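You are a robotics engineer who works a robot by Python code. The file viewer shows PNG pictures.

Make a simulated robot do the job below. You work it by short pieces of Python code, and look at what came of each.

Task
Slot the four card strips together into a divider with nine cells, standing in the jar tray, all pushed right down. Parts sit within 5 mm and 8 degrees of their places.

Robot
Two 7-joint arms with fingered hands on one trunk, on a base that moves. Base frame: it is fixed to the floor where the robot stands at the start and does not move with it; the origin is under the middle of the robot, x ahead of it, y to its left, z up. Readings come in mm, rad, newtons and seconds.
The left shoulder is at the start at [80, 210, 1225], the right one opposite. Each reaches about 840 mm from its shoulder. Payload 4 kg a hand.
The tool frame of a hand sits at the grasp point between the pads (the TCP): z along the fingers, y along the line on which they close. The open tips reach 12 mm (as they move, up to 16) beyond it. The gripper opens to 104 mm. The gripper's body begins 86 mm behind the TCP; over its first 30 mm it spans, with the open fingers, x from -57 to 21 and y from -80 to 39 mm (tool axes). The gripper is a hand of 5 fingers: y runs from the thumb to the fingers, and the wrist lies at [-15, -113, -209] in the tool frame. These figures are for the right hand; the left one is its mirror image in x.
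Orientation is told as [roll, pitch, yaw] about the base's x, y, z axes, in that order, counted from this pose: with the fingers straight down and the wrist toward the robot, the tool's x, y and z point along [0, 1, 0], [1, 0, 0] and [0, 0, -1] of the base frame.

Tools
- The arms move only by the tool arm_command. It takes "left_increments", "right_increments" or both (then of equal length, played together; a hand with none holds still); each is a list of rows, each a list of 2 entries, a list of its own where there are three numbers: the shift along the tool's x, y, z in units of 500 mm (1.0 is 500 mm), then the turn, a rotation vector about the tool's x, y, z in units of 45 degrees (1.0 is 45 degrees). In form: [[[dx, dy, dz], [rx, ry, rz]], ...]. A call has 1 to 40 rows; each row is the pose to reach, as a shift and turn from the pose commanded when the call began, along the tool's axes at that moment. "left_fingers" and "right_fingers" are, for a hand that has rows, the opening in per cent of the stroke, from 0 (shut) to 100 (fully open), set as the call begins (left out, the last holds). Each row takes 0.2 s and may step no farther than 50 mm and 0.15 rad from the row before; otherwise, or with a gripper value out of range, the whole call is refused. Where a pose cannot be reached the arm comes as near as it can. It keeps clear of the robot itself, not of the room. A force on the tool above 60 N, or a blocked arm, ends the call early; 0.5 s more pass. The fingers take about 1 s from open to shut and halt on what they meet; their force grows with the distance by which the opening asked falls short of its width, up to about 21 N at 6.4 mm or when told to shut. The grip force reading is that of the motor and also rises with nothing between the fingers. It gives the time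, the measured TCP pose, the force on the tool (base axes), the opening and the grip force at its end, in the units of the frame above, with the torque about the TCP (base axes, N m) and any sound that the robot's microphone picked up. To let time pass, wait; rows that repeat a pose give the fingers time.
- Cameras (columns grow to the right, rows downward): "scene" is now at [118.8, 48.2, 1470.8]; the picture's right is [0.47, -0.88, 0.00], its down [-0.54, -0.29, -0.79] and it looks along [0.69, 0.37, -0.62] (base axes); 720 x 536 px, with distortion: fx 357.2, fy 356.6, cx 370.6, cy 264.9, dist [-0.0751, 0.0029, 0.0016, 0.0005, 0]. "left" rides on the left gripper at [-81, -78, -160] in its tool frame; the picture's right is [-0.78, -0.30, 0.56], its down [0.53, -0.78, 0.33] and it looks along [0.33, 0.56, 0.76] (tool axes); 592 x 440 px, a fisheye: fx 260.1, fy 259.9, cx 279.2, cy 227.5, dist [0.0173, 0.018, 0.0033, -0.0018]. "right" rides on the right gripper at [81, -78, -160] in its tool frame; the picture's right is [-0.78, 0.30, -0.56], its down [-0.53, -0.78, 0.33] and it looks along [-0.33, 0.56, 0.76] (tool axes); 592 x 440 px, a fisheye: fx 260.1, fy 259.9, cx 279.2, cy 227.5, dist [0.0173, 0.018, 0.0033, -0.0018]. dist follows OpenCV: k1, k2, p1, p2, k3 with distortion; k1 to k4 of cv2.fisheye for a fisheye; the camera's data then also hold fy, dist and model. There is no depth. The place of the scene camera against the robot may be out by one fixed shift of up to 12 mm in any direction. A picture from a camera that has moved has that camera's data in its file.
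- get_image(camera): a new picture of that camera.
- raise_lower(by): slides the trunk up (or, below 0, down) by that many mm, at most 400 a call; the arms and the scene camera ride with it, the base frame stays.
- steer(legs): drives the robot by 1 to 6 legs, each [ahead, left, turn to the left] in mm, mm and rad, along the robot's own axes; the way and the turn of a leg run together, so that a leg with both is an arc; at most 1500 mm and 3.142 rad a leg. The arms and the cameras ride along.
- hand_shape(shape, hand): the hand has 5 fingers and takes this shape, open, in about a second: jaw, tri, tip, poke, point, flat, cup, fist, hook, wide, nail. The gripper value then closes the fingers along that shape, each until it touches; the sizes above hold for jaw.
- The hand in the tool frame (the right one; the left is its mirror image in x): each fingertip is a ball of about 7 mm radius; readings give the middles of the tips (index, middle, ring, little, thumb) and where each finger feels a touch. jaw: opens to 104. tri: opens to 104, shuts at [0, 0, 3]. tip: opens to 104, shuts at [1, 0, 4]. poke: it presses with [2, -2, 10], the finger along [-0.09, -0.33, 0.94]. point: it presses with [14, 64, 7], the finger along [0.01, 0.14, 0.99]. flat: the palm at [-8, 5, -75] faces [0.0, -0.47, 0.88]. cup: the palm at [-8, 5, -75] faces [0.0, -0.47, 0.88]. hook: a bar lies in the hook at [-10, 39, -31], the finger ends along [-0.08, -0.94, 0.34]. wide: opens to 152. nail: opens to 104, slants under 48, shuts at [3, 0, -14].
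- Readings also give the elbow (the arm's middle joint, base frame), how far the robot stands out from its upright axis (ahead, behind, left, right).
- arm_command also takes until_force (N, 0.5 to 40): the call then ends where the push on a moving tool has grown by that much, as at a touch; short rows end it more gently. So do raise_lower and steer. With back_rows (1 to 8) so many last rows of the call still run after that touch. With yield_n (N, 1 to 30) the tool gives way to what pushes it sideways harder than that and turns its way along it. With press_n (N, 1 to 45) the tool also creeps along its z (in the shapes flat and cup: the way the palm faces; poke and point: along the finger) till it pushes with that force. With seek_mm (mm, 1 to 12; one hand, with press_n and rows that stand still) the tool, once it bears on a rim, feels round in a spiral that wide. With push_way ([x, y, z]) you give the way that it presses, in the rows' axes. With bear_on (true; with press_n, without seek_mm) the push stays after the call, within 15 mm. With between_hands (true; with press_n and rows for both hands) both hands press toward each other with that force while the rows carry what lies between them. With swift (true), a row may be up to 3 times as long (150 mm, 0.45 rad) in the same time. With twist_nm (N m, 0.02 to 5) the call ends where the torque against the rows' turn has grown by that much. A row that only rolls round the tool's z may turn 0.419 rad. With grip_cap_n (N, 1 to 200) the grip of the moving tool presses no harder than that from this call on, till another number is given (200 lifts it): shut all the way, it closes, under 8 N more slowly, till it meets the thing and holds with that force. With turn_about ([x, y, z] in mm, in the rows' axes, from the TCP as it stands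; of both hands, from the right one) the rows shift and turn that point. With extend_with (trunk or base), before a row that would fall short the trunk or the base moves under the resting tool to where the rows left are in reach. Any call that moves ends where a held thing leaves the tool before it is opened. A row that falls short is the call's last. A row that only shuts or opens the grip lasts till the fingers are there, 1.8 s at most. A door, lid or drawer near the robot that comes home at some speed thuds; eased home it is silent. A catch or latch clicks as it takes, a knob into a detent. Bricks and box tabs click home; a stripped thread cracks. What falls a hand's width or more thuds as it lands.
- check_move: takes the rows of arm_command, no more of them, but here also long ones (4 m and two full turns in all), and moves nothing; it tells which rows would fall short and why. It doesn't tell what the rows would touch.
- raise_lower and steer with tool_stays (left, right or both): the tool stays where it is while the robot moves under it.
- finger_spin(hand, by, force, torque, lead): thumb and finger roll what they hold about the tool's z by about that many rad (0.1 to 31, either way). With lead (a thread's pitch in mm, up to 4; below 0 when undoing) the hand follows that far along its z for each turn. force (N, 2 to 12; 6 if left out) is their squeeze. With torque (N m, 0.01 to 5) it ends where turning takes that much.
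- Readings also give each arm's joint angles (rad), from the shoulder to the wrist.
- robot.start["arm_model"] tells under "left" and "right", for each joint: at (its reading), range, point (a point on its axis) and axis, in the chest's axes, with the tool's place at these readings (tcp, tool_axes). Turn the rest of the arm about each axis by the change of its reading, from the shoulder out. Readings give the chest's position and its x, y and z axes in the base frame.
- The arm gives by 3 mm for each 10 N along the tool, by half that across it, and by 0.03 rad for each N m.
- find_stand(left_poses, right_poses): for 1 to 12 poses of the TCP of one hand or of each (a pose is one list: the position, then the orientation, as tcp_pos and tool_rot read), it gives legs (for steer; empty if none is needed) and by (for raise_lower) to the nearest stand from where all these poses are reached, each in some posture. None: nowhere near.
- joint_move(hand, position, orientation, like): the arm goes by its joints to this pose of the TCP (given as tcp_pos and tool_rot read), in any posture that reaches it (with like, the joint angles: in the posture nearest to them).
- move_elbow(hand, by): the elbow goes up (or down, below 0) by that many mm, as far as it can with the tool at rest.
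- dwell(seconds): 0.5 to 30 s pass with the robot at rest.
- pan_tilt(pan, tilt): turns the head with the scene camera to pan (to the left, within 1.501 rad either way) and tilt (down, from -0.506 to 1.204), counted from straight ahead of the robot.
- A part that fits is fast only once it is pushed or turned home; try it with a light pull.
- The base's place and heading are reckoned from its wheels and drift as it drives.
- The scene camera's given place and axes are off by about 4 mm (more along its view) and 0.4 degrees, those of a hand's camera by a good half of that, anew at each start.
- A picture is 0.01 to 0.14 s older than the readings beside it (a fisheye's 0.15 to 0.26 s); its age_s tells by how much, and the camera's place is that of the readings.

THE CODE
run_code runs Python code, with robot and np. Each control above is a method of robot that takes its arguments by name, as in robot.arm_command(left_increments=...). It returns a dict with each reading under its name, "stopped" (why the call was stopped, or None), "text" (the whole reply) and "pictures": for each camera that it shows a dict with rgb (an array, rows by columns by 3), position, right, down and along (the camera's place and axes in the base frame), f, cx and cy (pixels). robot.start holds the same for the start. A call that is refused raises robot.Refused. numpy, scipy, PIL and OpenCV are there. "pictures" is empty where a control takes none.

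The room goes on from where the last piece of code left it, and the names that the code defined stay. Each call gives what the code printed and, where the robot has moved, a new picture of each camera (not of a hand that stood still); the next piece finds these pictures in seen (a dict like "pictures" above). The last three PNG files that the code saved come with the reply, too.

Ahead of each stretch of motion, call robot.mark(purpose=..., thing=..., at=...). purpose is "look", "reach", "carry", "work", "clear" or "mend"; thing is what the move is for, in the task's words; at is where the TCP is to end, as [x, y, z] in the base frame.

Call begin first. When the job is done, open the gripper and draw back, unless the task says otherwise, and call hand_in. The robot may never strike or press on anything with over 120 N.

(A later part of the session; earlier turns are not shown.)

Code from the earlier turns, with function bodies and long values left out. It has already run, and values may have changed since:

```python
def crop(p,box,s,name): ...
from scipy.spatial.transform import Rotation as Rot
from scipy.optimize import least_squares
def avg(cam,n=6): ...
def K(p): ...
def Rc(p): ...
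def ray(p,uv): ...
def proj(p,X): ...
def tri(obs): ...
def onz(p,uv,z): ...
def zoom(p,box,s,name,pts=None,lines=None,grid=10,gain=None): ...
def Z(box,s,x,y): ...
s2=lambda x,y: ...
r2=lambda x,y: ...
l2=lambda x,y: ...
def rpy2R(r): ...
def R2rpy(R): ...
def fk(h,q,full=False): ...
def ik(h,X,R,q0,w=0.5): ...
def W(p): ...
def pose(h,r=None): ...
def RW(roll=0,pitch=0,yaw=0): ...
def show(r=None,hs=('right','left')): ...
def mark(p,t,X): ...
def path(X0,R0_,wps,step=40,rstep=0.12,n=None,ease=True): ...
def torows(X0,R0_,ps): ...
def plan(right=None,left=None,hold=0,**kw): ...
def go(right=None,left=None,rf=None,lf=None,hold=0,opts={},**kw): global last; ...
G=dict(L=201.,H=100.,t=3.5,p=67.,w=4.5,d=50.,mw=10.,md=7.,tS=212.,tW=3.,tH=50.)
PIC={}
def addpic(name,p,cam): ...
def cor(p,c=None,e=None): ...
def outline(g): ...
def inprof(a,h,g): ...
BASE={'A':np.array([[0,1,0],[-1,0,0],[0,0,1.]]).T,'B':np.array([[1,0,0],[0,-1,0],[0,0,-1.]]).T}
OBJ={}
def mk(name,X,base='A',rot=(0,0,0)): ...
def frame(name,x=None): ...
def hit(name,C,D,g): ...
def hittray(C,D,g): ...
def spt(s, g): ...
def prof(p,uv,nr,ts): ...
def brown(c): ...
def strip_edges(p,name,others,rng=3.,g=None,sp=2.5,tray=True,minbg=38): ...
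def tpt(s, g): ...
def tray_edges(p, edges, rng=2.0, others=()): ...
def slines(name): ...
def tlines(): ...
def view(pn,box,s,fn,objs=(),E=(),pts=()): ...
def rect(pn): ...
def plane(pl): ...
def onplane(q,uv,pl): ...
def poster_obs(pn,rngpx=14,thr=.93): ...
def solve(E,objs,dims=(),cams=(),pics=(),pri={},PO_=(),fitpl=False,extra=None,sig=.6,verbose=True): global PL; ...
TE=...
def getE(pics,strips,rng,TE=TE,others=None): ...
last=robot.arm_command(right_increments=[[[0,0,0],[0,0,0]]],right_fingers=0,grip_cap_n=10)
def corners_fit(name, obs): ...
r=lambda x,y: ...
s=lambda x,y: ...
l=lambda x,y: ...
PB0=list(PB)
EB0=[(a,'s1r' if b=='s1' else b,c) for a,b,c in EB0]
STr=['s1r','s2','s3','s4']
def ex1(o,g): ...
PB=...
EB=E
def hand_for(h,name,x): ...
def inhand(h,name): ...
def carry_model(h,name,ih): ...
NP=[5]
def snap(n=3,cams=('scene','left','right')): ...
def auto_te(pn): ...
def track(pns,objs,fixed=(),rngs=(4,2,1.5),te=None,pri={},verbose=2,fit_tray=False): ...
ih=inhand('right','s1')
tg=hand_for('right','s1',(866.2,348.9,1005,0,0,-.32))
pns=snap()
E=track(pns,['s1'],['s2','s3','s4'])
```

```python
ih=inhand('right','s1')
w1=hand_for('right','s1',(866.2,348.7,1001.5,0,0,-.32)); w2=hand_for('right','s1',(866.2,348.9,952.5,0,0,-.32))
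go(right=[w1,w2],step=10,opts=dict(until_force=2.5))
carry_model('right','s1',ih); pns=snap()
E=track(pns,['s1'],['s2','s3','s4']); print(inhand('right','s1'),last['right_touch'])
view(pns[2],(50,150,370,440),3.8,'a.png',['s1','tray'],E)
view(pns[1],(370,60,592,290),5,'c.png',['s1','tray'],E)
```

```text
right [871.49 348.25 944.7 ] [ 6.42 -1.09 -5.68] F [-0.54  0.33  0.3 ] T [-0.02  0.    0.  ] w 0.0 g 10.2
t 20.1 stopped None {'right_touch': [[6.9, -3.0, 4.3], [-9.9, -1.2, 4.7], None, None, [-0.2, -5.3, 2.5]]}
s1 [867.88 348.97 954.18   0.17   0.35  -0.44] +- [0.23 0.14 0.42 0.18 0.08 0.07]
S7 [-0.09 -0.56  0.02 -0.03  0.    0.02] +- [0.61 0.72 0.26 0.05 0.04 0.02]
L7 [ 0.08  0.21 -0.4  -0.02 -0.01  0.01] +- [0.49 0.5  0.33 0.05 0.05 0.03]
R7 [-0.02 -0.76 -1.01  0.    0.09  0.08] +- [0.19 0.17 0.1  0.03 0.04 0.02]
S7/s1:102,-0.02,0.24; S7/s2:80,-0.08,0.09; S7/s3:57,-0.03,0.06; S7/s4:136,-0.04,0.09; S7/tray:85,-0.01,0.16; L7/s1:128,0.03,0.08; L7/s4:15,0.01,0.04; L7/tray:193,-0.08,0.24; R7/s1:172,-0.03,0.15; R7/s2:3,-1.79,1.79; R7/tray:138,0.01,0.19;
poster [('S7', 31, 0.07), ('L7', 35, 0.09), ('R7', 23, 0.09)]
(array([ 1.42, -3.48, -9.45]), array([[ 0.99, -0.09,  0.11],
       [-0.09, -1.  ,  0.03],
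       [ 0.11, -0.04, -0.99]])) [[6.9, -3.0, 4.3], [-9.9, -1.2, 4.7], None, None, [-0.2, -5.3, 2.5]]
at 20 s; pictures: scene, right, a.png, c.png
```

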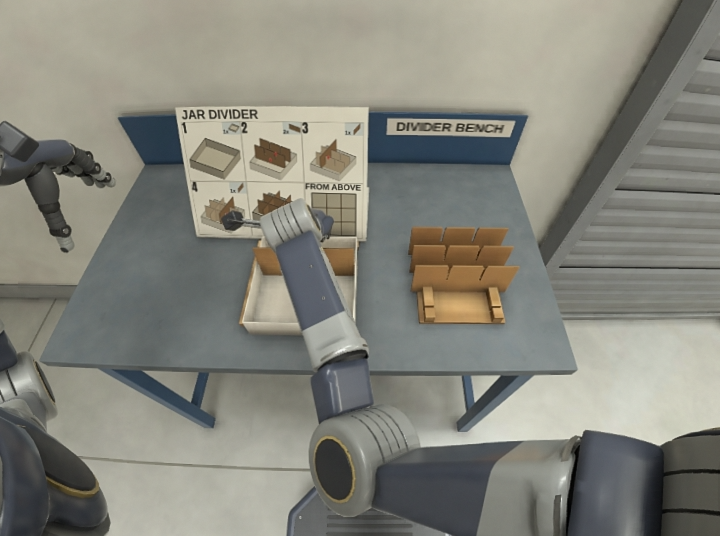

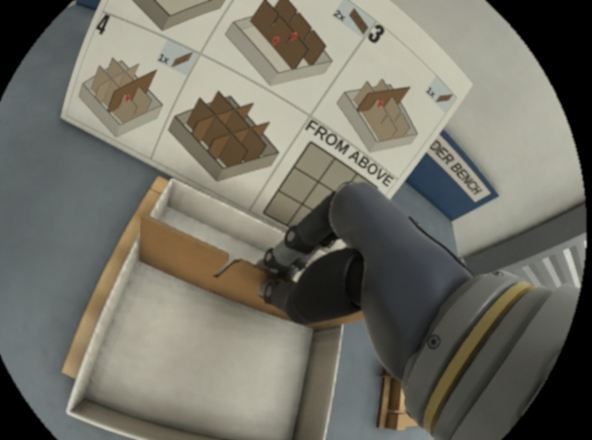

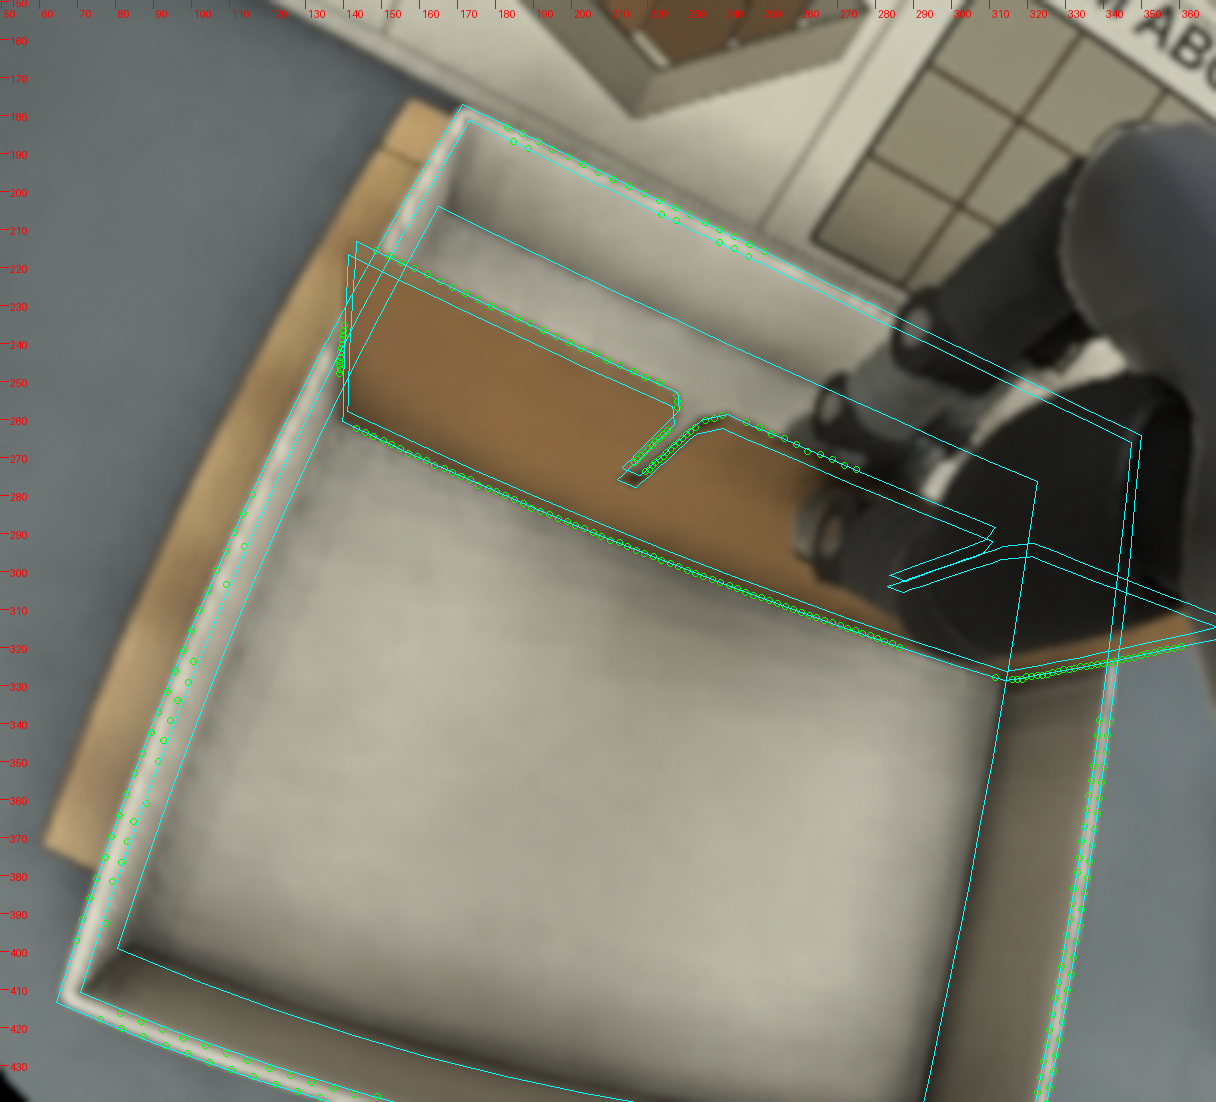

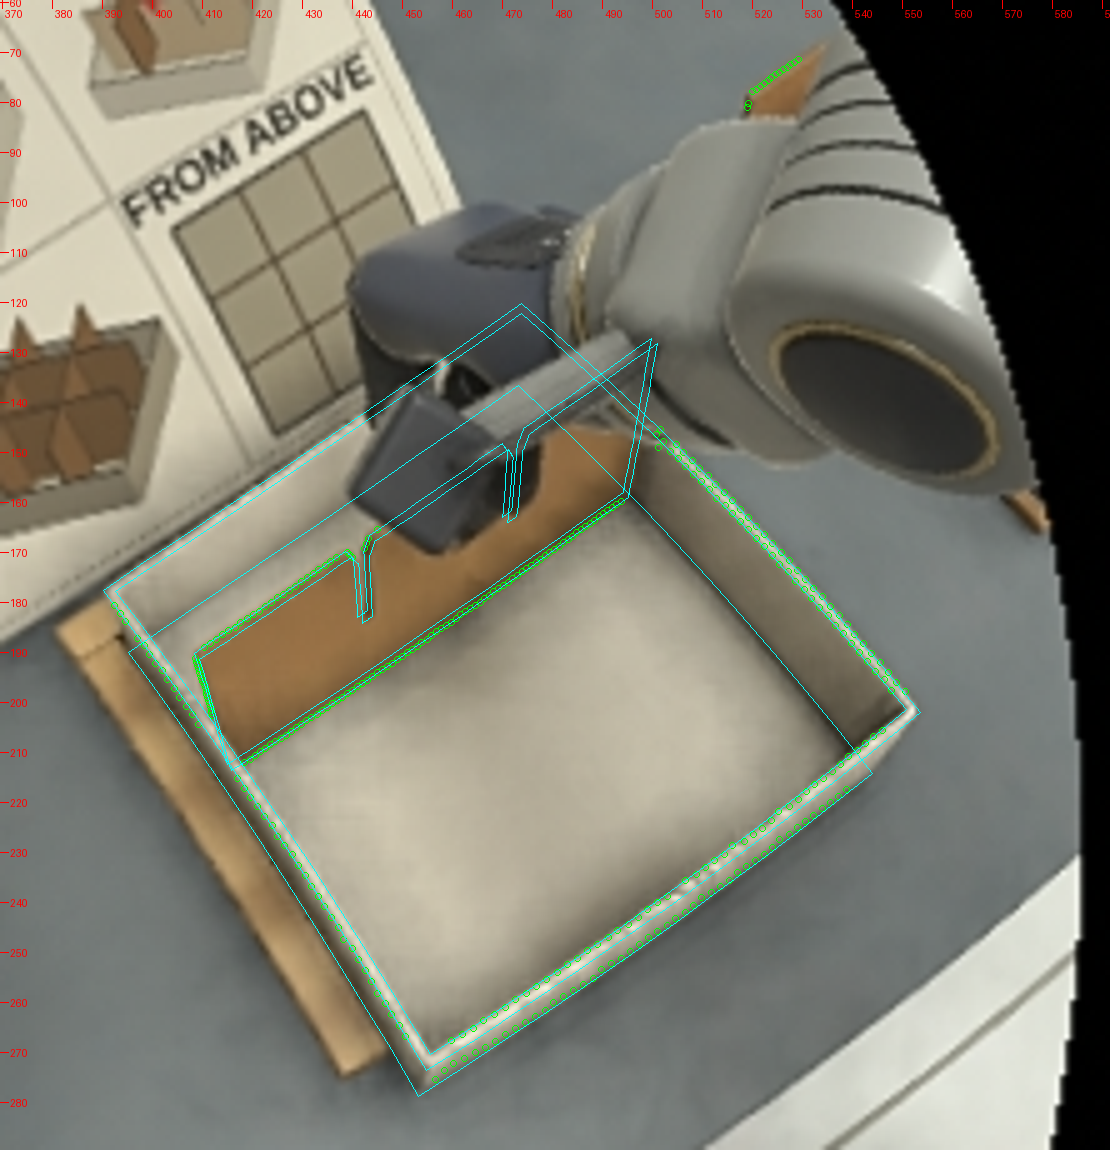

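```python
ih=inhand('right','s1'); X,R=pose('right')
R2_=Rot.from_euler('y',-.2,degrees=True).as_matrix()@R
go(right=[(X+[-1.4,0,-2],R2_),(X+[-1.4,0,-8],R2_)],n=10,ease=False,opts=dict(until_force=1.5))
print(last['text'][:300])
carry_model('right','s1',ih); pns=snap()
E=track(pns,['s1'],['s2','s3','s4']); print(inhand('right','s1'),last['right_touch'])
```

```text
right [869.45 348.74 942.6 ] [ 6.36 -1.6  -5.79] F [-0.03  0.31 -0.4 ] T [ 0.    0.02 -0.01] w 0.0 g 10.2
t 22.0 stopped stopped in row 7 (right hand): the force on the tool changed by as much as was asked; the commanded pose now lies on the row's line, as far along as the tool got {'right_touch': [[8.6, -2.6, 3.4], [-8.7, -0.8, 4.1], None, None, [-0.5, -4.0, 3.8]]}
time_s: 22.0
left_tcp_pos: [592.5, 754.9, 1189.0]
left_tool_rot: [-0.002, 0.004, 0.234]
left_wrist_force: [0.0, 0.0, -0.3]
left_wrist_torque: [-0.05, 0.01, 0.01]
left_gripper_width: 103.7
left_gripper_force: 0.1
left_shape: jaw
left_fingertips: [[-6.1, 57.7, 2.7], [11.0, 59.4, 4.3], [27.8, 61.0, 0.0
s1 [866.58 349.52 950.5    0.04   2.87  -1.71] +- [0.22 0.13 0.38 0.16 0.09 0.07]
S8 [ 0.23 -0.24  0.15 -0.01 -0.01  0.  ] +- [0.61 0.71 0.26 0.05 0.04 0.02]
L8 [ 0.3   0.01 -0.1  -0.02 -0.03  0.  ] +- [0.49 0.5  0.33 0.05 0.05 0.03]
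R8 [0.05 0.23 0.77 0.06 0.04 0.05] +- [0.18 0.16 0.1  0.03 0.04 0.02]
S8/s1:97,-0.01,0.14; S8/s2:80,-0.06,0.07; S8/s3:57,-0.02,0.08; S8/s4:136,-0.01,0.07; S8/tray:85,0.02,0.14; L8/s1:124,0.02,0.05; L8/s4:22,0.01,0.11; L8/tray:182,-0.07,0.22; R8/s1:180,0.02,0.10; R8/tray:133,-0.05,0.13;
poster [('S8', 32, 0.07), ('L8', 36, 0.07), ('R8', 23, 0.1)]
(array([ 1.37, -2.7 , -7.87]), array([[ 0.99, -0.06,  0.11],
       [-0.07, -0.99,  0.08],
       [ 0.11, -0.09, -0.99]])) [[8.6, -2.6, 3.4], [-8.7, -0.8, 4.1], None, None, [-0.5, -4.0, 3.8]]
at 22 s; pictures: scene, right
```

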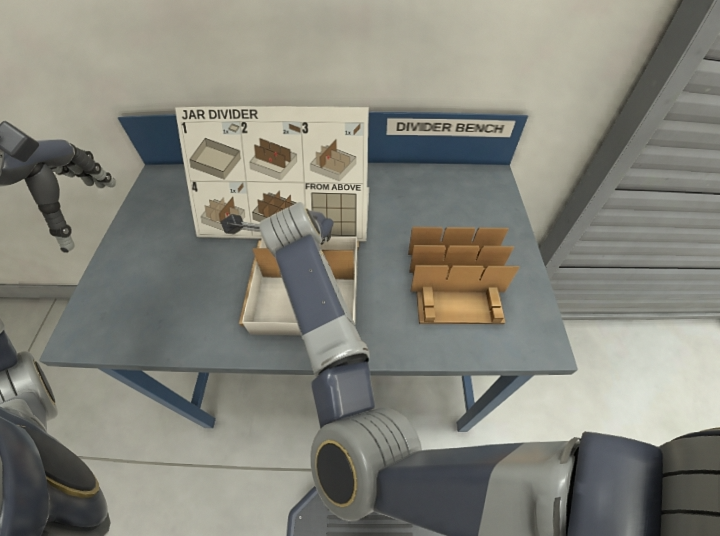

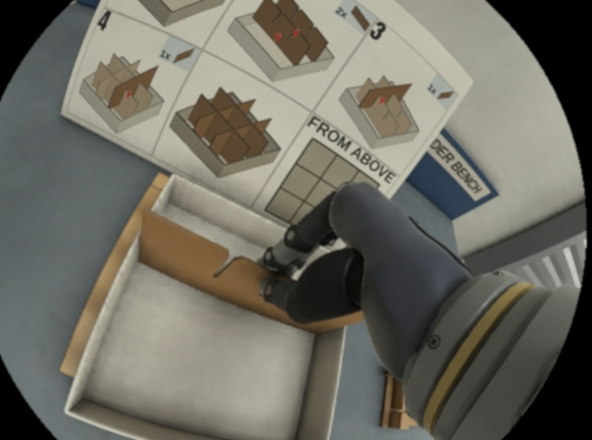

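```python
mark('work','first card strip',pose('right')[0])
last=robot.arm_command(right_increments=[[[0,0,0],[0,0,0]]]*2,right_fingers=0,grip_cap_n=2); show(last,['right']); print(last['right_fingertips'])
pns=snap()
E=track(pns,['s1'],['s2','s3','s4']); print(inhand('right','s1'))
```

```text
right [869.4  348.54 942.6 ] [ 6.36 -1.6  -5.79] F [ 0.27 -0.58  0.4 ] T [-0.   -0.01 -0.02] w 0.0 g 2.5
t 22.8 stopped None {'left_mean force': [-0.13, 0.49, -0.16], 'right_mean force': [-0.22, 0.02, -0.04], 'right_touch': [[9.7, -3.1, 2.8], [-8.7, -0.8, 4.4], None, None, [0.3, -5.3, 3.1]]}
[[9.0, 2.3, 3.7], [-9.2, 4.2, 4.3], [-25.0, -4.7, -63.9], [-36.5, -5.7, -68.8], [0.8, -11.7, 3.1]]
s1 [865.08 349.27 950.86  -0.27   1.17   0.51] +- [0.21 0.14 0.38 0.17 0.08 0.07]
S9 [ 0.25 -0.04  0.23 -0.   -0.02  0.01] +- [0.61 0.71 0.26 0.05 0.04 0.02]
L9 [ 0.12  0.01 -0.09 -0.02 -0.01  0.01] +- [0.49 0.5  0.33 0.05 0.05 0.03]
R9 [-0.06  0.45  0.58  0.07  0.04  0.04] +- [0.18 0.16 0.09 0.03 0.04 0.02]
S9/s1:101,-0.05,0.09; S9/s2:80,-0.06,0.08; S9/s3:57,-0.02,0.05; S9/s4:136,-0.03,0.08; S9/tray:84,0.02,0.14; L9/s1:125,0.02,0.09; L9/s4:22,-0.02,0.10; L9/tray:186,-0.05,0.22; R9/s1:170,0.05,0.14; R9/tray:135,-0.04,0.14;
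poster [('S9', 32, 0.07), ('L9', 36, 0.07), ('R9', 23, 0.12)]
(array([ 1.21, -4.14, -8.29]), array([[ 0.99, -0.1 ,  0.12],
       [-0.11, -0.99,  0.05],
       [ 0.11, -0.06, -0.99]]))
at 23 s; pictures: scene
```

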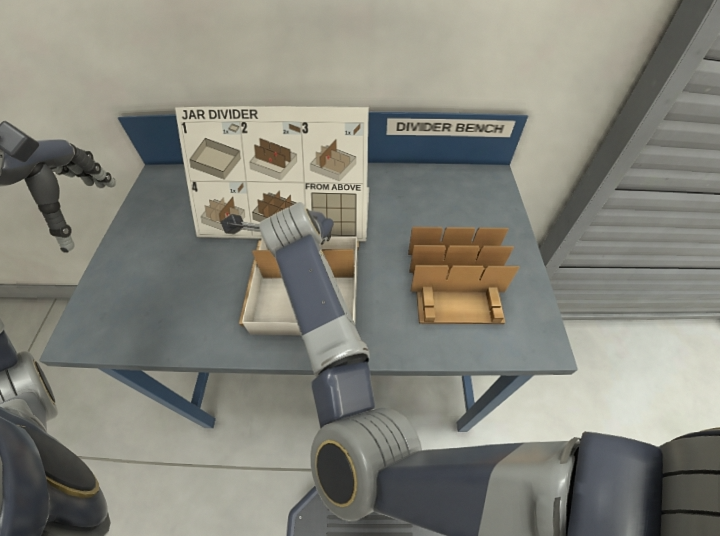

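```python
ih=inhand('right','s1')
w1=hand_for('right','s1',(865.4,349.2,952.2,0,.6,.1)); w2=hand_for('right','s1',(866.2,349,952.0,0,0,-.32)); w3=hand_for('right','s1',(866.2,349,951.0,0,0,-.32))
mark('carry','first card strip',w3[0])
a=torows(*pose('right'),[w1,w2,w2,w3])
last=robot.arm_command(right_increments=a); show(last,['right'])
carry_model('right','s1',ih); pns=snap()
E=track(pns,['s1'],['s2','s3','s4']); print(inhand('right','s1'))
```

```text
right [870.54 350.33 941.9 ] [ 6.82 -2.46 -6.48] F [ 0.44 -0.31  0.5 ] T [ 0.    0.   -0.01] w 0.0 g 2.0
t 23.8 stopped None {'right_touch': [[8.2, -3.9, 2.7], [-10.5, -1.3, 4.1], None, None, [-0.3, -6.3, 2.8]]}
s1 [865.5  349.01 950.84   0.59  -3.09   3.11] +- [0.32 0.19 0.56 0.27 0.09 0.13]
S10 [ 0.05 -0.4   0.14 -0.02 -0.    0.02] +- [0.61 0.71 0.26 0.05 0.04 0.02]
L10 [ 0.36  0.06 -0.34 -0.02 -0.03 -0.  ] +- [0.49 0.5  0.33 0.05 0.05 0.03]
R10 [ 1.28 -0.56 -0.36 -0.05  0.13  0.02] +- [0.19 0.16 0.11 0.03 0.04 0.02]
S10/s1:100,-0.02,0.18; S10/s2:80,-0.06,0.08; S10/s3:57,-0.03,0.05; S10/s4:136,-0.02,0.09; S10/tray:89,-0.03,0.15; L10/s1:131,0.00,0.05; L10/s4:23,0.02,0.12; L10/tray:189,-0.05,0.22; R10/s1:106,-0.02,0.10; R10/tray:129,0.02,0.17;
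poster [('S10', 32, 0.07), ('L10', 36, 0.08), ('R10', 22, 0.09)]
(array([-0.78, -4.47, -9.3 ]), array([[ 0.98, -0.17,  0.1 ],
       [-0.17, -0.99, -0.01],
       [ 0.1 , -0.01, -0.99]]))
at 24 s; pictures: scene
```

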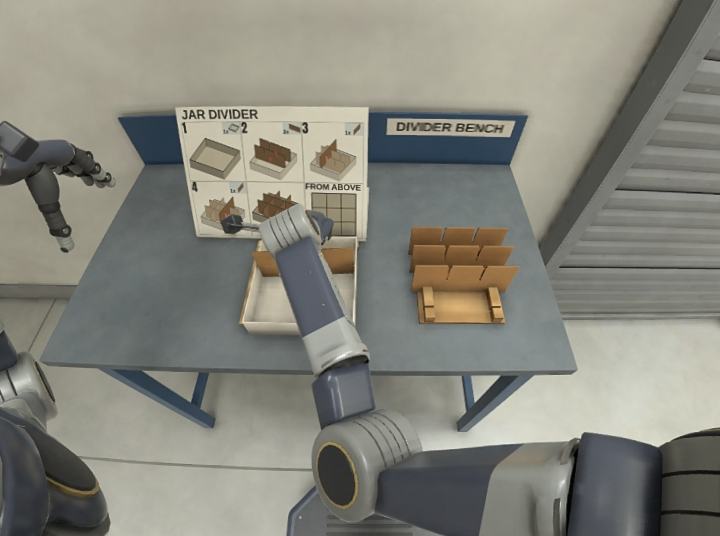

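```python
print(last['right_fingertips'])
view(pns[2],(50,150,370,440),3.8,'a.png',['s1','tray'],E)
ih=inhand('right','s1'); X,R=pose('right')
mark('mend','first card strip',X+[0,0,2.5])
last=robot.arm_command(right_increments=torows(X,R,[(X,R)]*3+[(X+[0,0,1.5],R),(X+[0,0,3],R)]),right_fingers=0,grip_cap_n=12); show(last,['right']); print(last['right_fingertips'])
carry_model('right','s1',ih); pns=snap()
E=track(pns,['s1'],['s2','s3','s4'],rngs=(6,4,2,1.5)); print(inhand('right','s1'))
view(pns[2],(50,150,370,440),3.8,'b.png',['s1','tray'],E)
```

```text
[[8.9, 0.9, 3.1], [-9.2, 4.2, 4.3], [-25.3, -6.8, -58.7], [-35.9, -6.7, -65.7], [-0.5, -12.1, 2.7]]
right [868.2  349.55 943.2 ] [ 6.82 -2.46 -6.48] F [ 0.38 -1.01 -0.4 ] T [-0.02  0.03  0.03] w 0.0 g 12.1
t 25.2 stopped None {'right_touch': [[7.0, -2.9, 3.7], [-9.0, -1.2, 3.6], None, None, [0.2, -5.2, 3.6]]}
[[8.6, 1.3, 4.1], [-9.2, 4.2, 4.3], [-26.1, -5.4, -65.2], [-37.8, -4.9, -69.9], [-1.5, -9.3, 3.8]]
s1 [865.04 349.2  953.96  -0.05  -1.14   0.82] +- [0.22 0.15 0.38 0.18 0.08 0.08]
S11 [ 0.16 -0.2   0.11 -0.02 -0.01  0.01] +- [0.61 0.71 0.26 0.05 0.04 0.02]
L11 [ 0.42  0.07 -0.18 -0.02 -0.02 -0.01] +- [0.48 0.5  0.33 0.05 0.05 0.03]
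R11 [-0.01  1.68  0.28 -0.07  0.01  0.15] +- [0.19 0.16 0.1  0.03 0.04 0.02]
S11/s1:99,0.03,0.11; S11/s2:80,-0.08,0.09; S11/s3:57,-0.02,0.05; S11/s4:136,-0.02,0.08; S11/tray:86,-0.04,0.13; L11/s1:125,-0.01,0.05; L11/s4:23,-0.03,0.14; L11/tray:187,-0.04,0.20; R11/s1:161,0.05,0.18; R11/tray:136,-0.01,0.16;
poster [('S11', 32, 0.08), ('L11', 36, 0.07), ('R11', 23, 0.08)]
(array([  0.59,  -2.64, -10.89]), array([[ 0.99, -0.12,  0.12],
       [-0.13, -0.99,  0.02],
       [ 0.11, -0.04, -0.99]]))
at 25 s; pictures: scene, a.png, b.png
```

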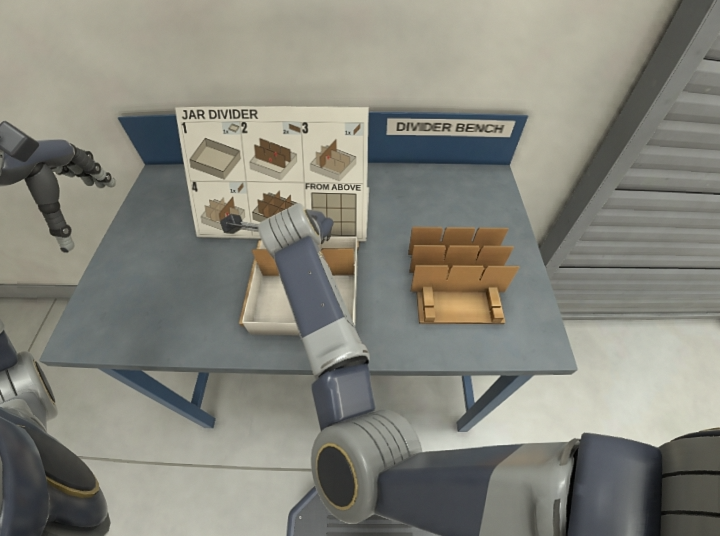

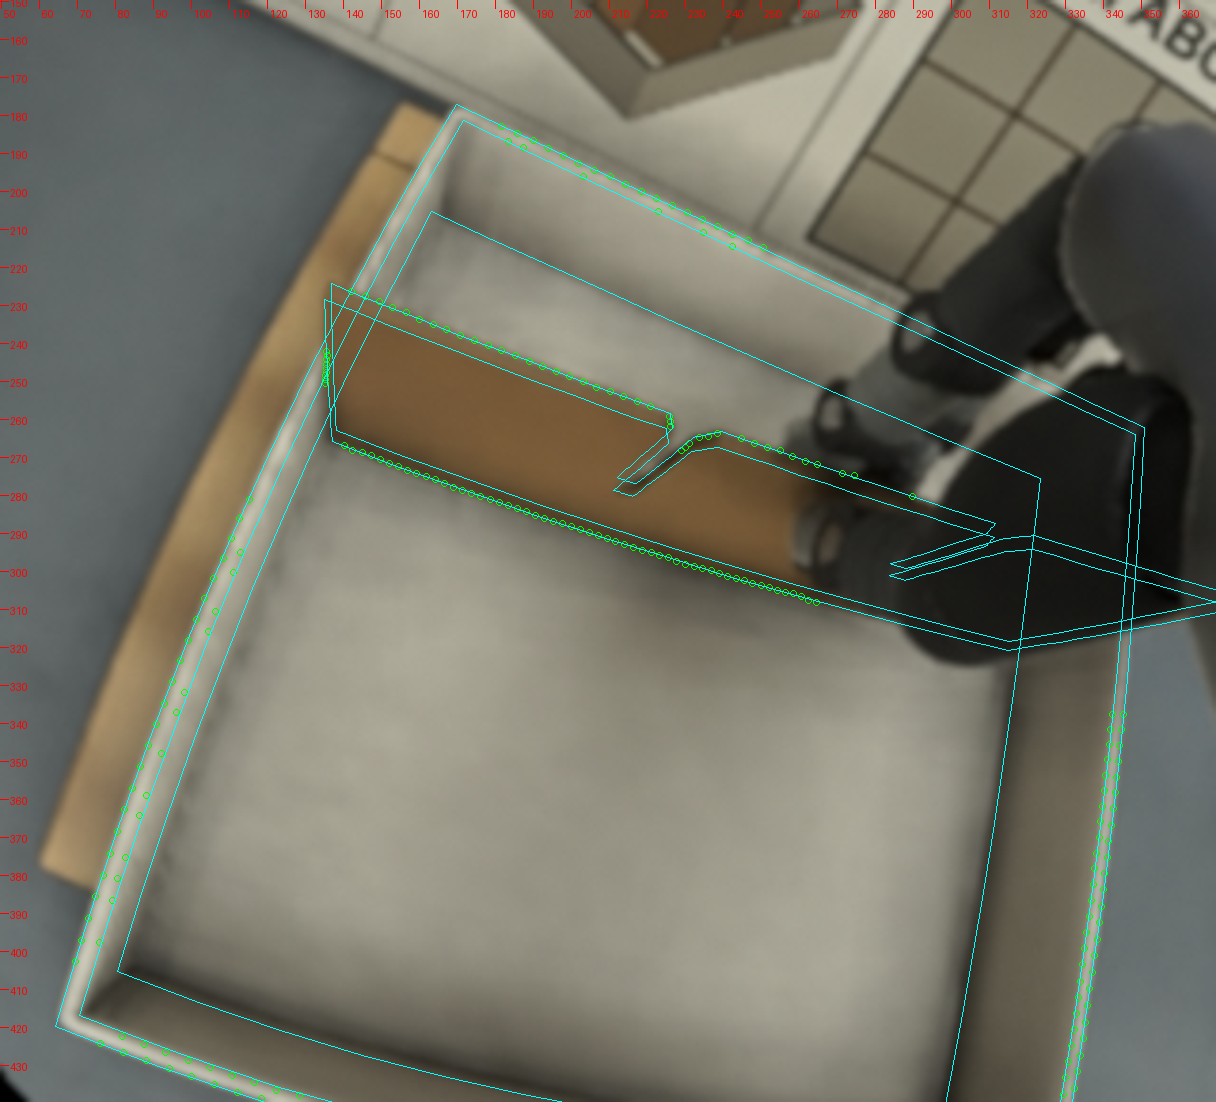

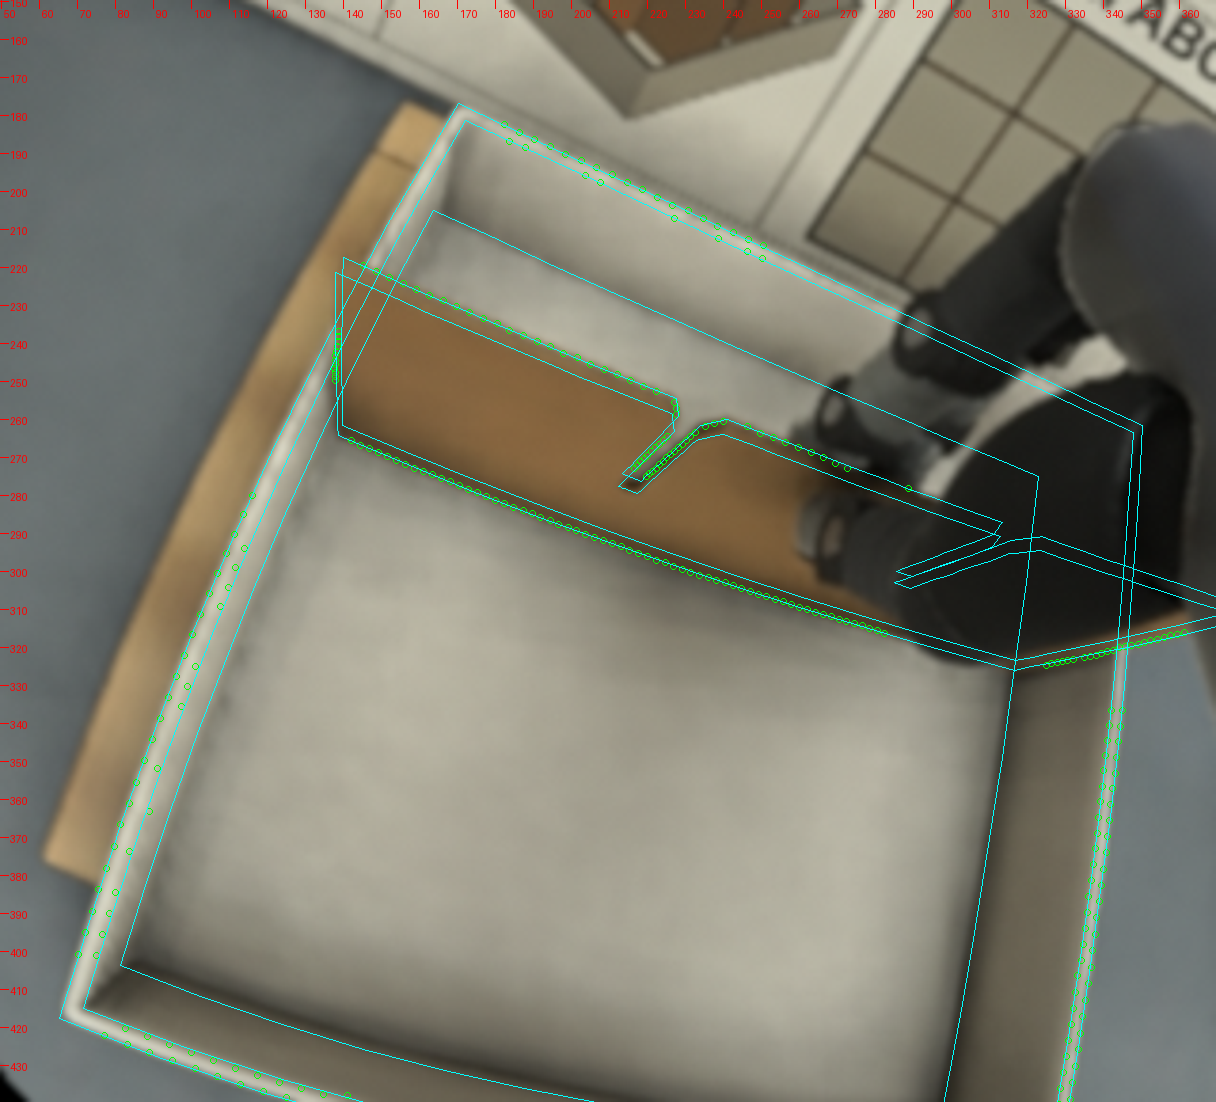

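```python
ih=inhand('right','s1')
ws=[hand_for('right','s1',(866.2,349,z,0,0,-.32)) for z in(953.5,952.5,951,949.8,948.9)]
mark('carry','first card strip',ws[-1][0])
last=robot.arm_command(right_increments=torows(*pose('right'),ws+[ws[-1]])); show(last,['right']); print(last['right_fingertips'])
carry_model('right','s1',ih); pns=snap()
E=track(pns,['s1'],['s2','s3','s4'],rngs=(5,3,2,1.5)); print(inhand('right','s1'))
```

```text
right [871.44 348.47 941.2 ] [ 6.65 -1.72 -7.97] F [1.07 0.16 3.9 ] T [ 0.    0.02 -0.02] w 0.0 g 11.8
t 26.5 stopped None {'right_touch': [[7.2, -3.7, 4.1], [-8.7, -0.9, 3.4], None, None, [-0.7, -5.0, 2.9]]}
[[8.6, 1.3, 4.1], [-9.2, 4.2, 4.3], [-26.1, -5.4, -65.2], [-37.8, -4.9, -69.9], [-1.5, -9.3, 3.8]]
s1 [867.58 348.12 950.73   0.28   0.01  -0.3 ] +- [0.19 0.14 0.36 0.14 0.08 0.07]
S12 [ 0.3  -0.47  0.21 -0.02 -0.02  0.  ] +- [0.61 0.71 0.26 0.05 0.04 0.02]
L12 [ 0.3  -0.07 -0.15 -0.02 -0.02 -0.01] +- [0.49 0.5  0.33 0.05 0.05 0.03]
R12 [ 0.83  0.98  0.53 -0.1   0.07  0.11] +- [0.19 0.16 0.1  0.03 0.04 0.02]
S12/s1:95,0.04,0.15; S12/s2:80,-0.06,0.08; S12/s3:57,-0.01,0.06; S12/s4:136,-0.07,0.09; S12/tray:87,0.01,0.14; L12/s1:124,0.01,0.07; L12/s4:22,0.02,0.14; L12/tray:188,-0.06,0.22; R12/s1:176,-0.00,0.16; R12/tray:127,0.04,0.16;
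poster [('S12', 32, 0.08), ('L12', 36, 0.07), ('R12', 22, 0.1)]
(array([ 0.24, -3.48, -9.68]), array([[ 0.99, -0.13,  0.11],
       [-0.13, -0.99,  0.03],
       [ 0.11, -0.05, -0.99]]))
at 27 s; pictures: scene, right
```

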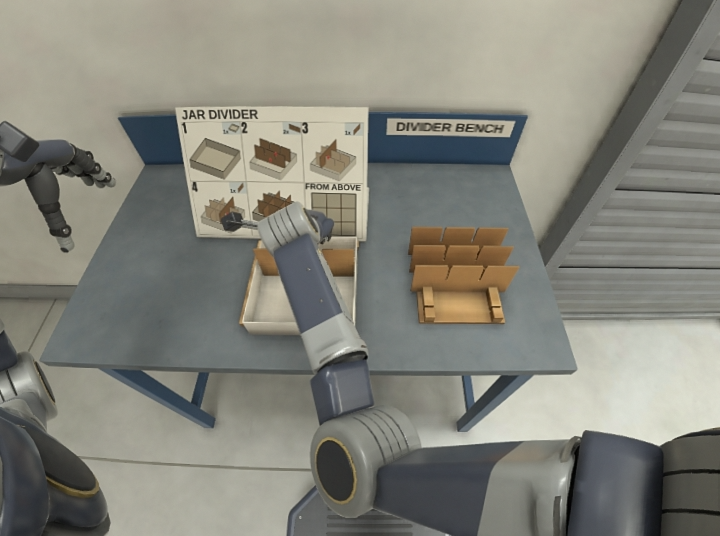

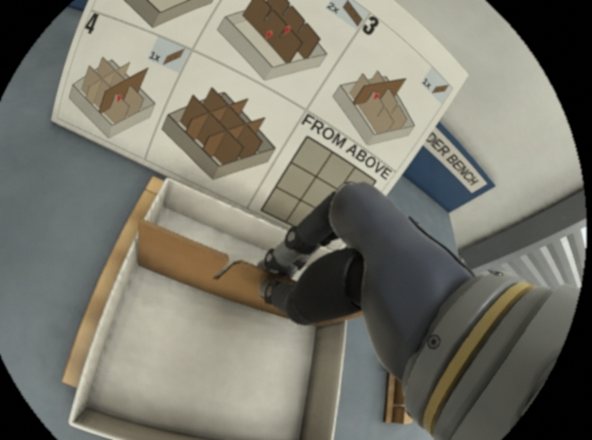

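```python
mark('clear','first card strip',pose('right')[0]+[0,0,40])
last=robot.arm_command(right_increments=[[[0,0,0],[0,0,0]]]*2,right_fingers=15); show(last,['right']); print(last['right_fingertips'])
pns=snap()
E=track(pns,['s1'],['s2','s3','s4'],rngs=(6,4,2,1.5)); print(inhand('right','s1'))
view(pns[2],(100,180,370,380),4.5,'b.png',['s1','tray'],E)
```

```text
right [870.69 348.34 940.6 ] [ 6.53 -1.6  -8.03] F [ 0.37 -0.19 -0.5 ] T [-0.02 -0.01  0.03] w 15.7 g 0.1
t 28.2 stopped None {'left_mean force': [-0.08, -0.01, -0.02], 'right_mean force': [-0.19, -0.23, 0.77]}
[[9.4, 15.7, 4.2], [-8.6, 14.3, 3.8], [-25.2, -7.0, -55.6], [-35.6, -9.5, -61.6], [-0.4, -15.9, 2.5]]
s1 [877.19 348.11 950.5    0.25   5.83  -0.23] +- [0.31 0.17 0.5  0.19 0.1  0.13]
S13 [ 0.09 -0.19  0.14 -0.01 -0.01  0.02] +- [0.61 0.71 0.26 0.05 0.04 0.02]
L13 [ 0.25 -0.   -0.12 -0.02 -0.02  0.  ] +- [0.49 0.51 0.33 0.05 0.05 0.04]
R13 [ 0.12  0.1   0.3  -0.1   0.08  0.08] +- [0.18 0.16 0.11 0.03 0.04 0.02]
S13/s1:93,-0.04,0.10; S13/s2:80,-0.07,0.08; S13/s3:57,-0.03,0.05; S13/s4:136,-0.02,0.08; S13/tray:85,-0.02,0.15; L13/s1:123,0.00,0.05; L13/s4:23,-0.00,0.11; L13/tray:186,-0.04,0.21; R13/s1:151,0.03,0.13; R13/tray:122,0.01,0.18;
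poster [('S13', 32, 0.07), ('L13', 35, 0.08), ('R13', 22, 0.09)]
(array([ 1.78,  6.75, -9.57]), array([[ 0.99, -0.12,  0.12],
       [-0.14, -0.98,  0.13],
       [ 0.1 , -0.14, -0.98]]))
at 28 s; pictures: scene, right, b.png
```

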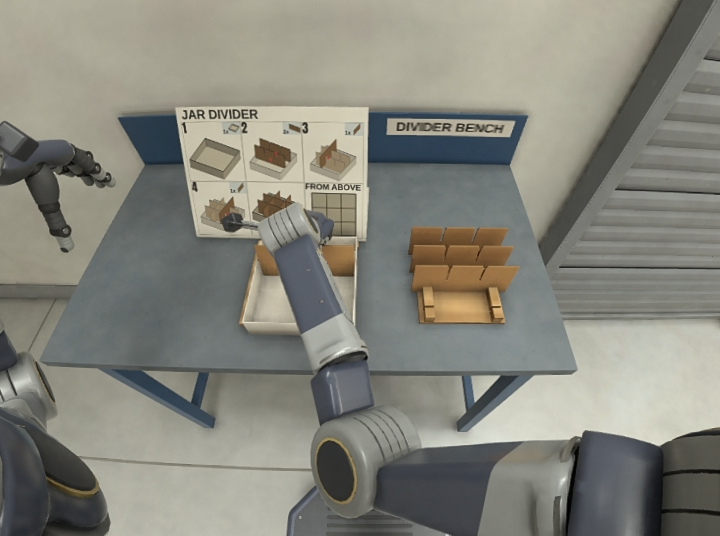

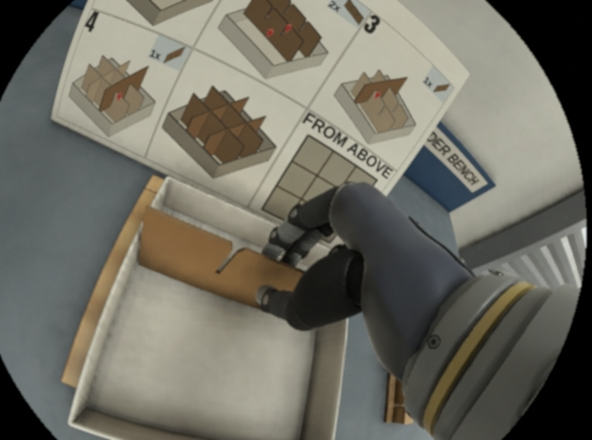

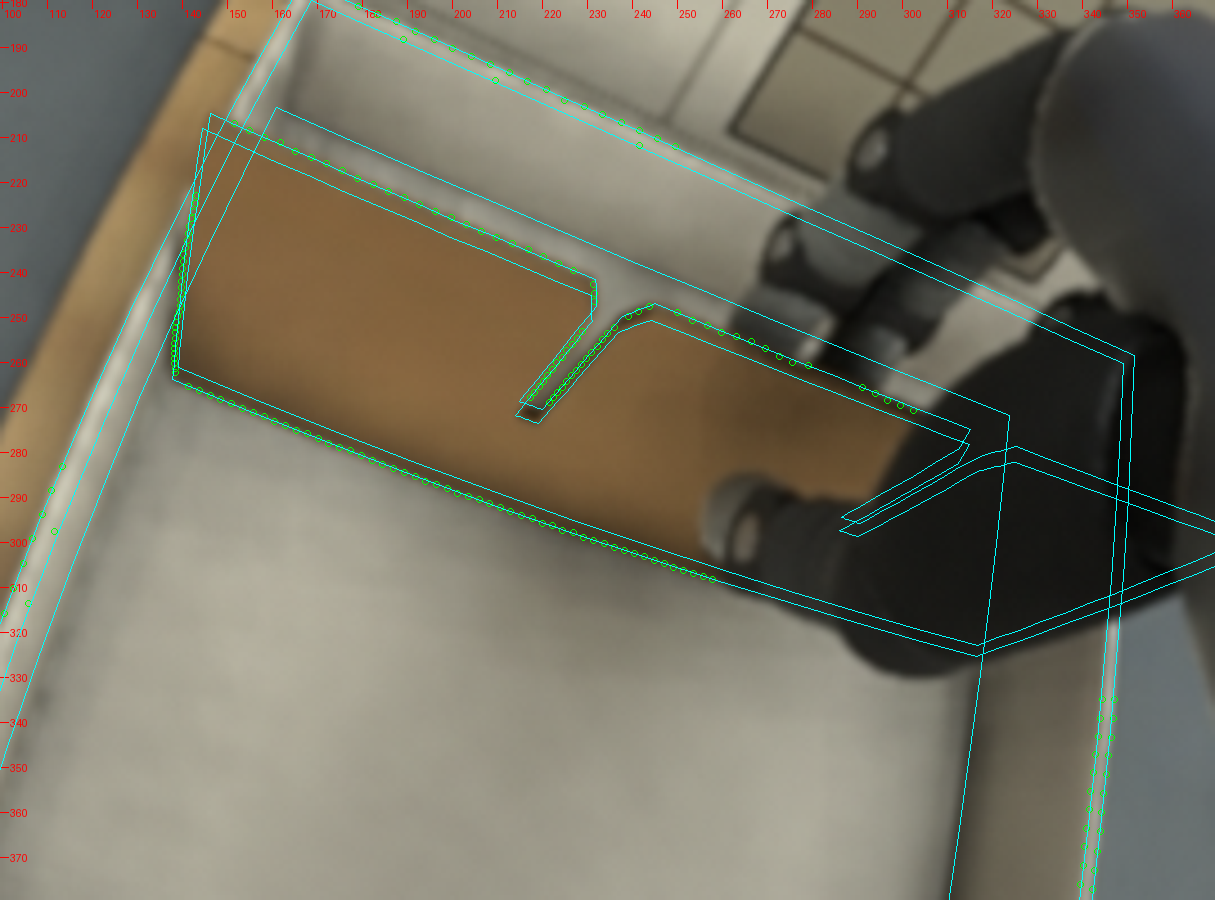

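```python
X,R=pose('right')
mark('mend','first card strip',X+[-7.3,0,0])
ds=[2,4,5,5.6,6.1,6.6,7,7.3,7.3,7.3,7.3]
last=robot.arm_command(right_increments=torows(X,R,[(X+[-d,0,0],R) for d in ds])); show(last,['right']); print(last['right_fingertips'])
OBJ['s1']['x']=np.array([867.5,348.1,950.5,0,0,-.3])
pns=snap()
E=track(pns,['s1'],['s2','s3','s4'],rngs=(6,4,2,1.5)); print(inhand('right','s1'))
view(pns[2],(100,180,370,380),4.5,'b.png',['s1','tray'],E)
```

```text
right [864.04 348.89 940.6 ] [ 6.53 -1.6  -8.03] F [-0.11  0.85  0.7 ] T [-0.   -0.01  0.01] w 15.7 g 0.1
t 30.5 stopped None {'left_mean force': [-0.05, -0.24, 0.09], 'right_mean force': [-0.04, -0.17, 0.16]}
[[9.4, 15.7, 4.2], [-8.6, 14.3, 3.8], [-25.2, -7.0, -55.6], [-37.1, -9.1, -60.6], [-0.4, -15.9, 2.5]]
s1 [861.78 347.96 950.6    0.59  -3.46  -0.17] +- [0.39 0.22 0.75 0.27 0.09 0.14]
S14 [ 0.43 -0.16  0.21 -0.01 -0.02  0.  ] +- [0.61 0.72 0.26 0.05 0.04 0.02]
L14 [ 0.43  0.06 -0.19 -0.02 -0.03 -0.01] +- [0.49 0.5  0.33 0.05 0.05 0.03]
R14 [ 0.16 -0.48 -0.51 -0.06  0.01  0.02] +- [0.18 0.16 0.1  0.03 0.04 0.02]
S14/s1:87,0.15,0.29; S14/s2:80,-0.07,0.08; S14/s3:57,-0.01,0.05; S14/s4:136,-0.02,0.07; S14/tray:85,0.02,0.13; L14/s1:111,-0.01,0.07; L14/s4:28,-0.03,0.24; L14/tray:186,-0.04,0.22; R14/s1:121,-0.02,0.10; R14/tray:134,-0.02,0.15;
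poster [('S14', 33, 0.07), ('L14', 36, 0.08), ('R14', 23, 0.11)]
(array([ -0.08,  -1.82, -10.13]), array([[ 0.99, -0.14,  0.1 ],
       [-0.14, -0.99, -0.03],
       [ 0.1 ,  0.02, -0.99]]))
at 31 s; pictures: scene, right, b.png
```

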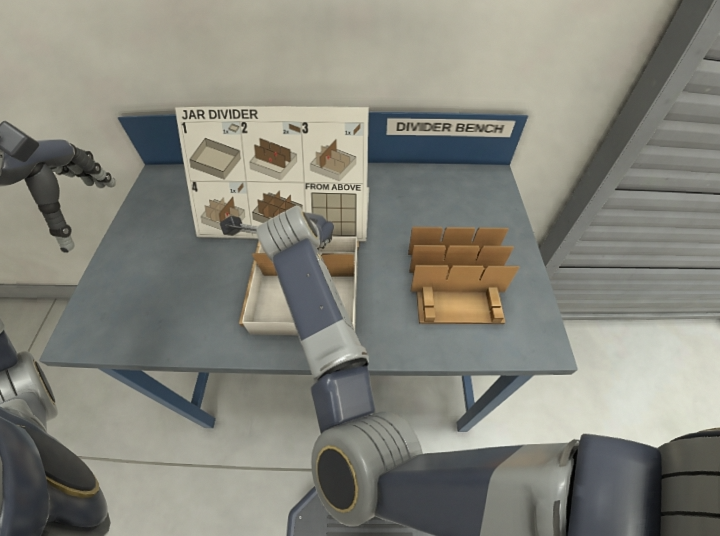

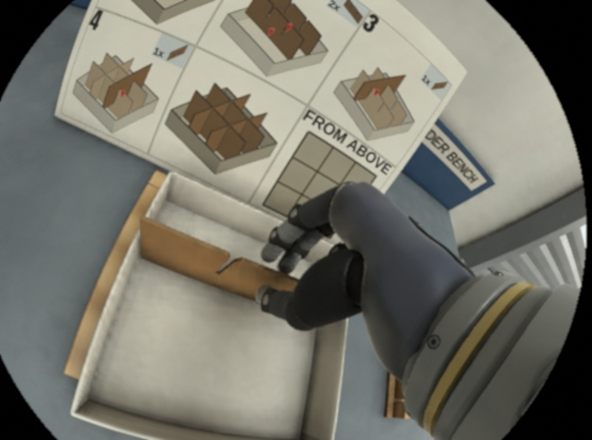

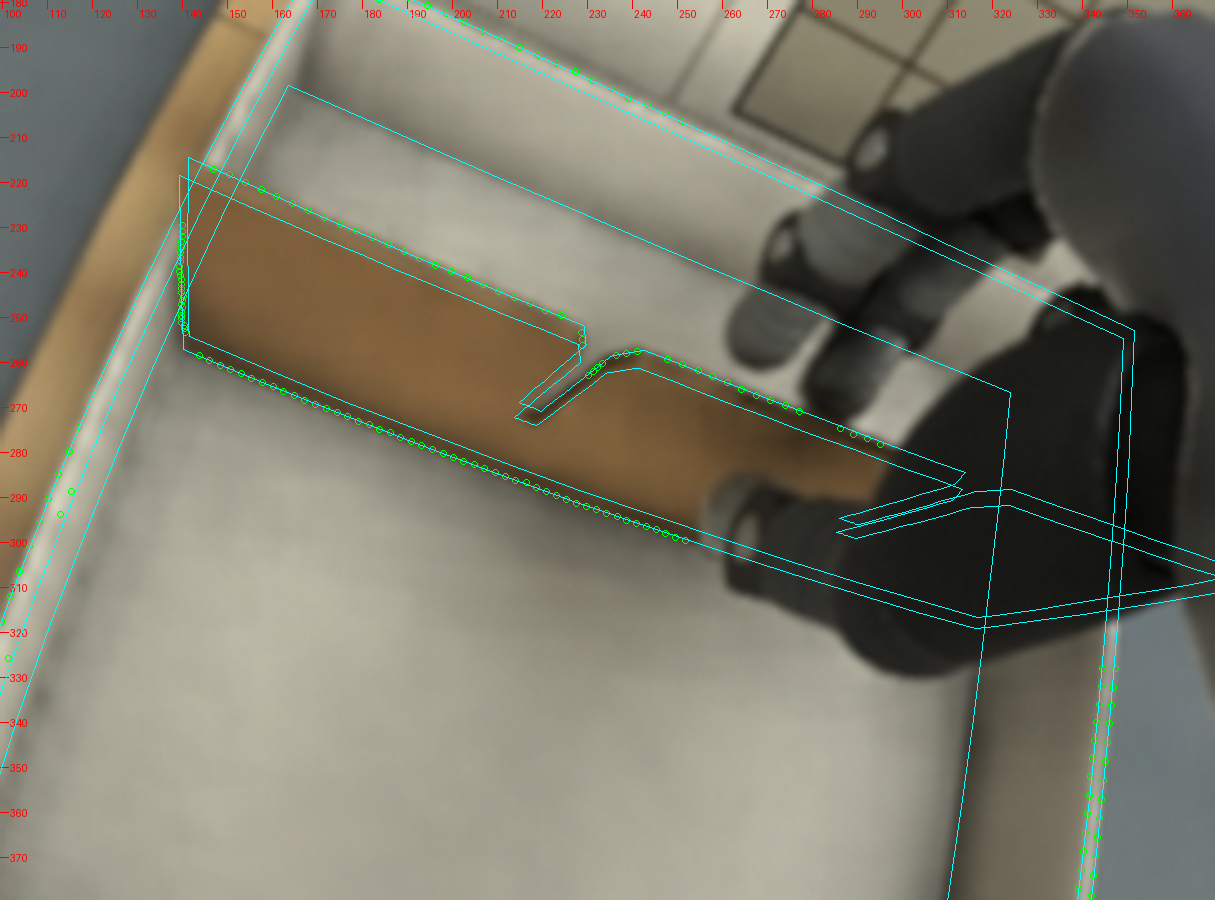

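```python
last=robot.dwell(seconds=1.0); show(last,['right'])
pns=snap()
E=track(pns,['s1'],['s2','s3','s4'],rngs=(6,4,2,1.5)); print(inhand('right','s1'))
view(pns[2],(100,180,370,380),4.5,'b.png',['s1','tray'],E)
```

```text
right [864.16 348.96 940.7 ] [ 6.53 -1.6  -8.03] F [ 0.51 -0.02 -0.2 ] T [ 0.02 -0.05  0.01] w 15.7 g 0.0
t 31.6 stopped None {'left_mean force': [0.03, -0.11, -0.04], 'right_mean force': [-0.05, 0.11, 0.28]}
s1 [856.04 347.99 949.73   0.48  -6.95  -0.24] +- [0.26 0.18 0.51 0.18 0.08 0.09]
S15 [ 0.36 -0.24  0.12 -0.02 -0.02  0.  ] +- [0.6  0.71 0.26 0.05 0.04 0.02]
L15 [ 0.31 -0.05 -0.32 -0.03 -0.02 -0.  ] +- [0.49 0.5  0.33 0.05 0.05 0.03]
R15 [ 0.19 -0.43 -0.56 -0.05  0.01  0.01] +- [0.18 0.16 0.09 0.03 0.04 0.02]
S15/s1:95,0.08,0.14; S15/s2:80,-0.06,0.08; S15/s3:57,-0.00,0.04; S15/s4:136,-0.01,0.09; S15/tray:85,0.02,0.14; L15/s1:110,0.02,0.07; L15/s4:28,0.00,0.20; L15/tray:184,-0.07,0.23; R15/s1:128,-0.03,0.11; R15/tray:135,0.00,0.13;
poster [('S15', 33, 0.07), ('L15', 36, 0.08), ('R15', 23, 0.08)]
(array([-1.03, -7.65, -9.42]), array([[ 0.99, -0.14,  0.09],
       [-0.14, -0.99, -0.09],
       [ 0.1 ,  0.08, -0.99]]))
at 32 s; pictures: scene, b.png
```

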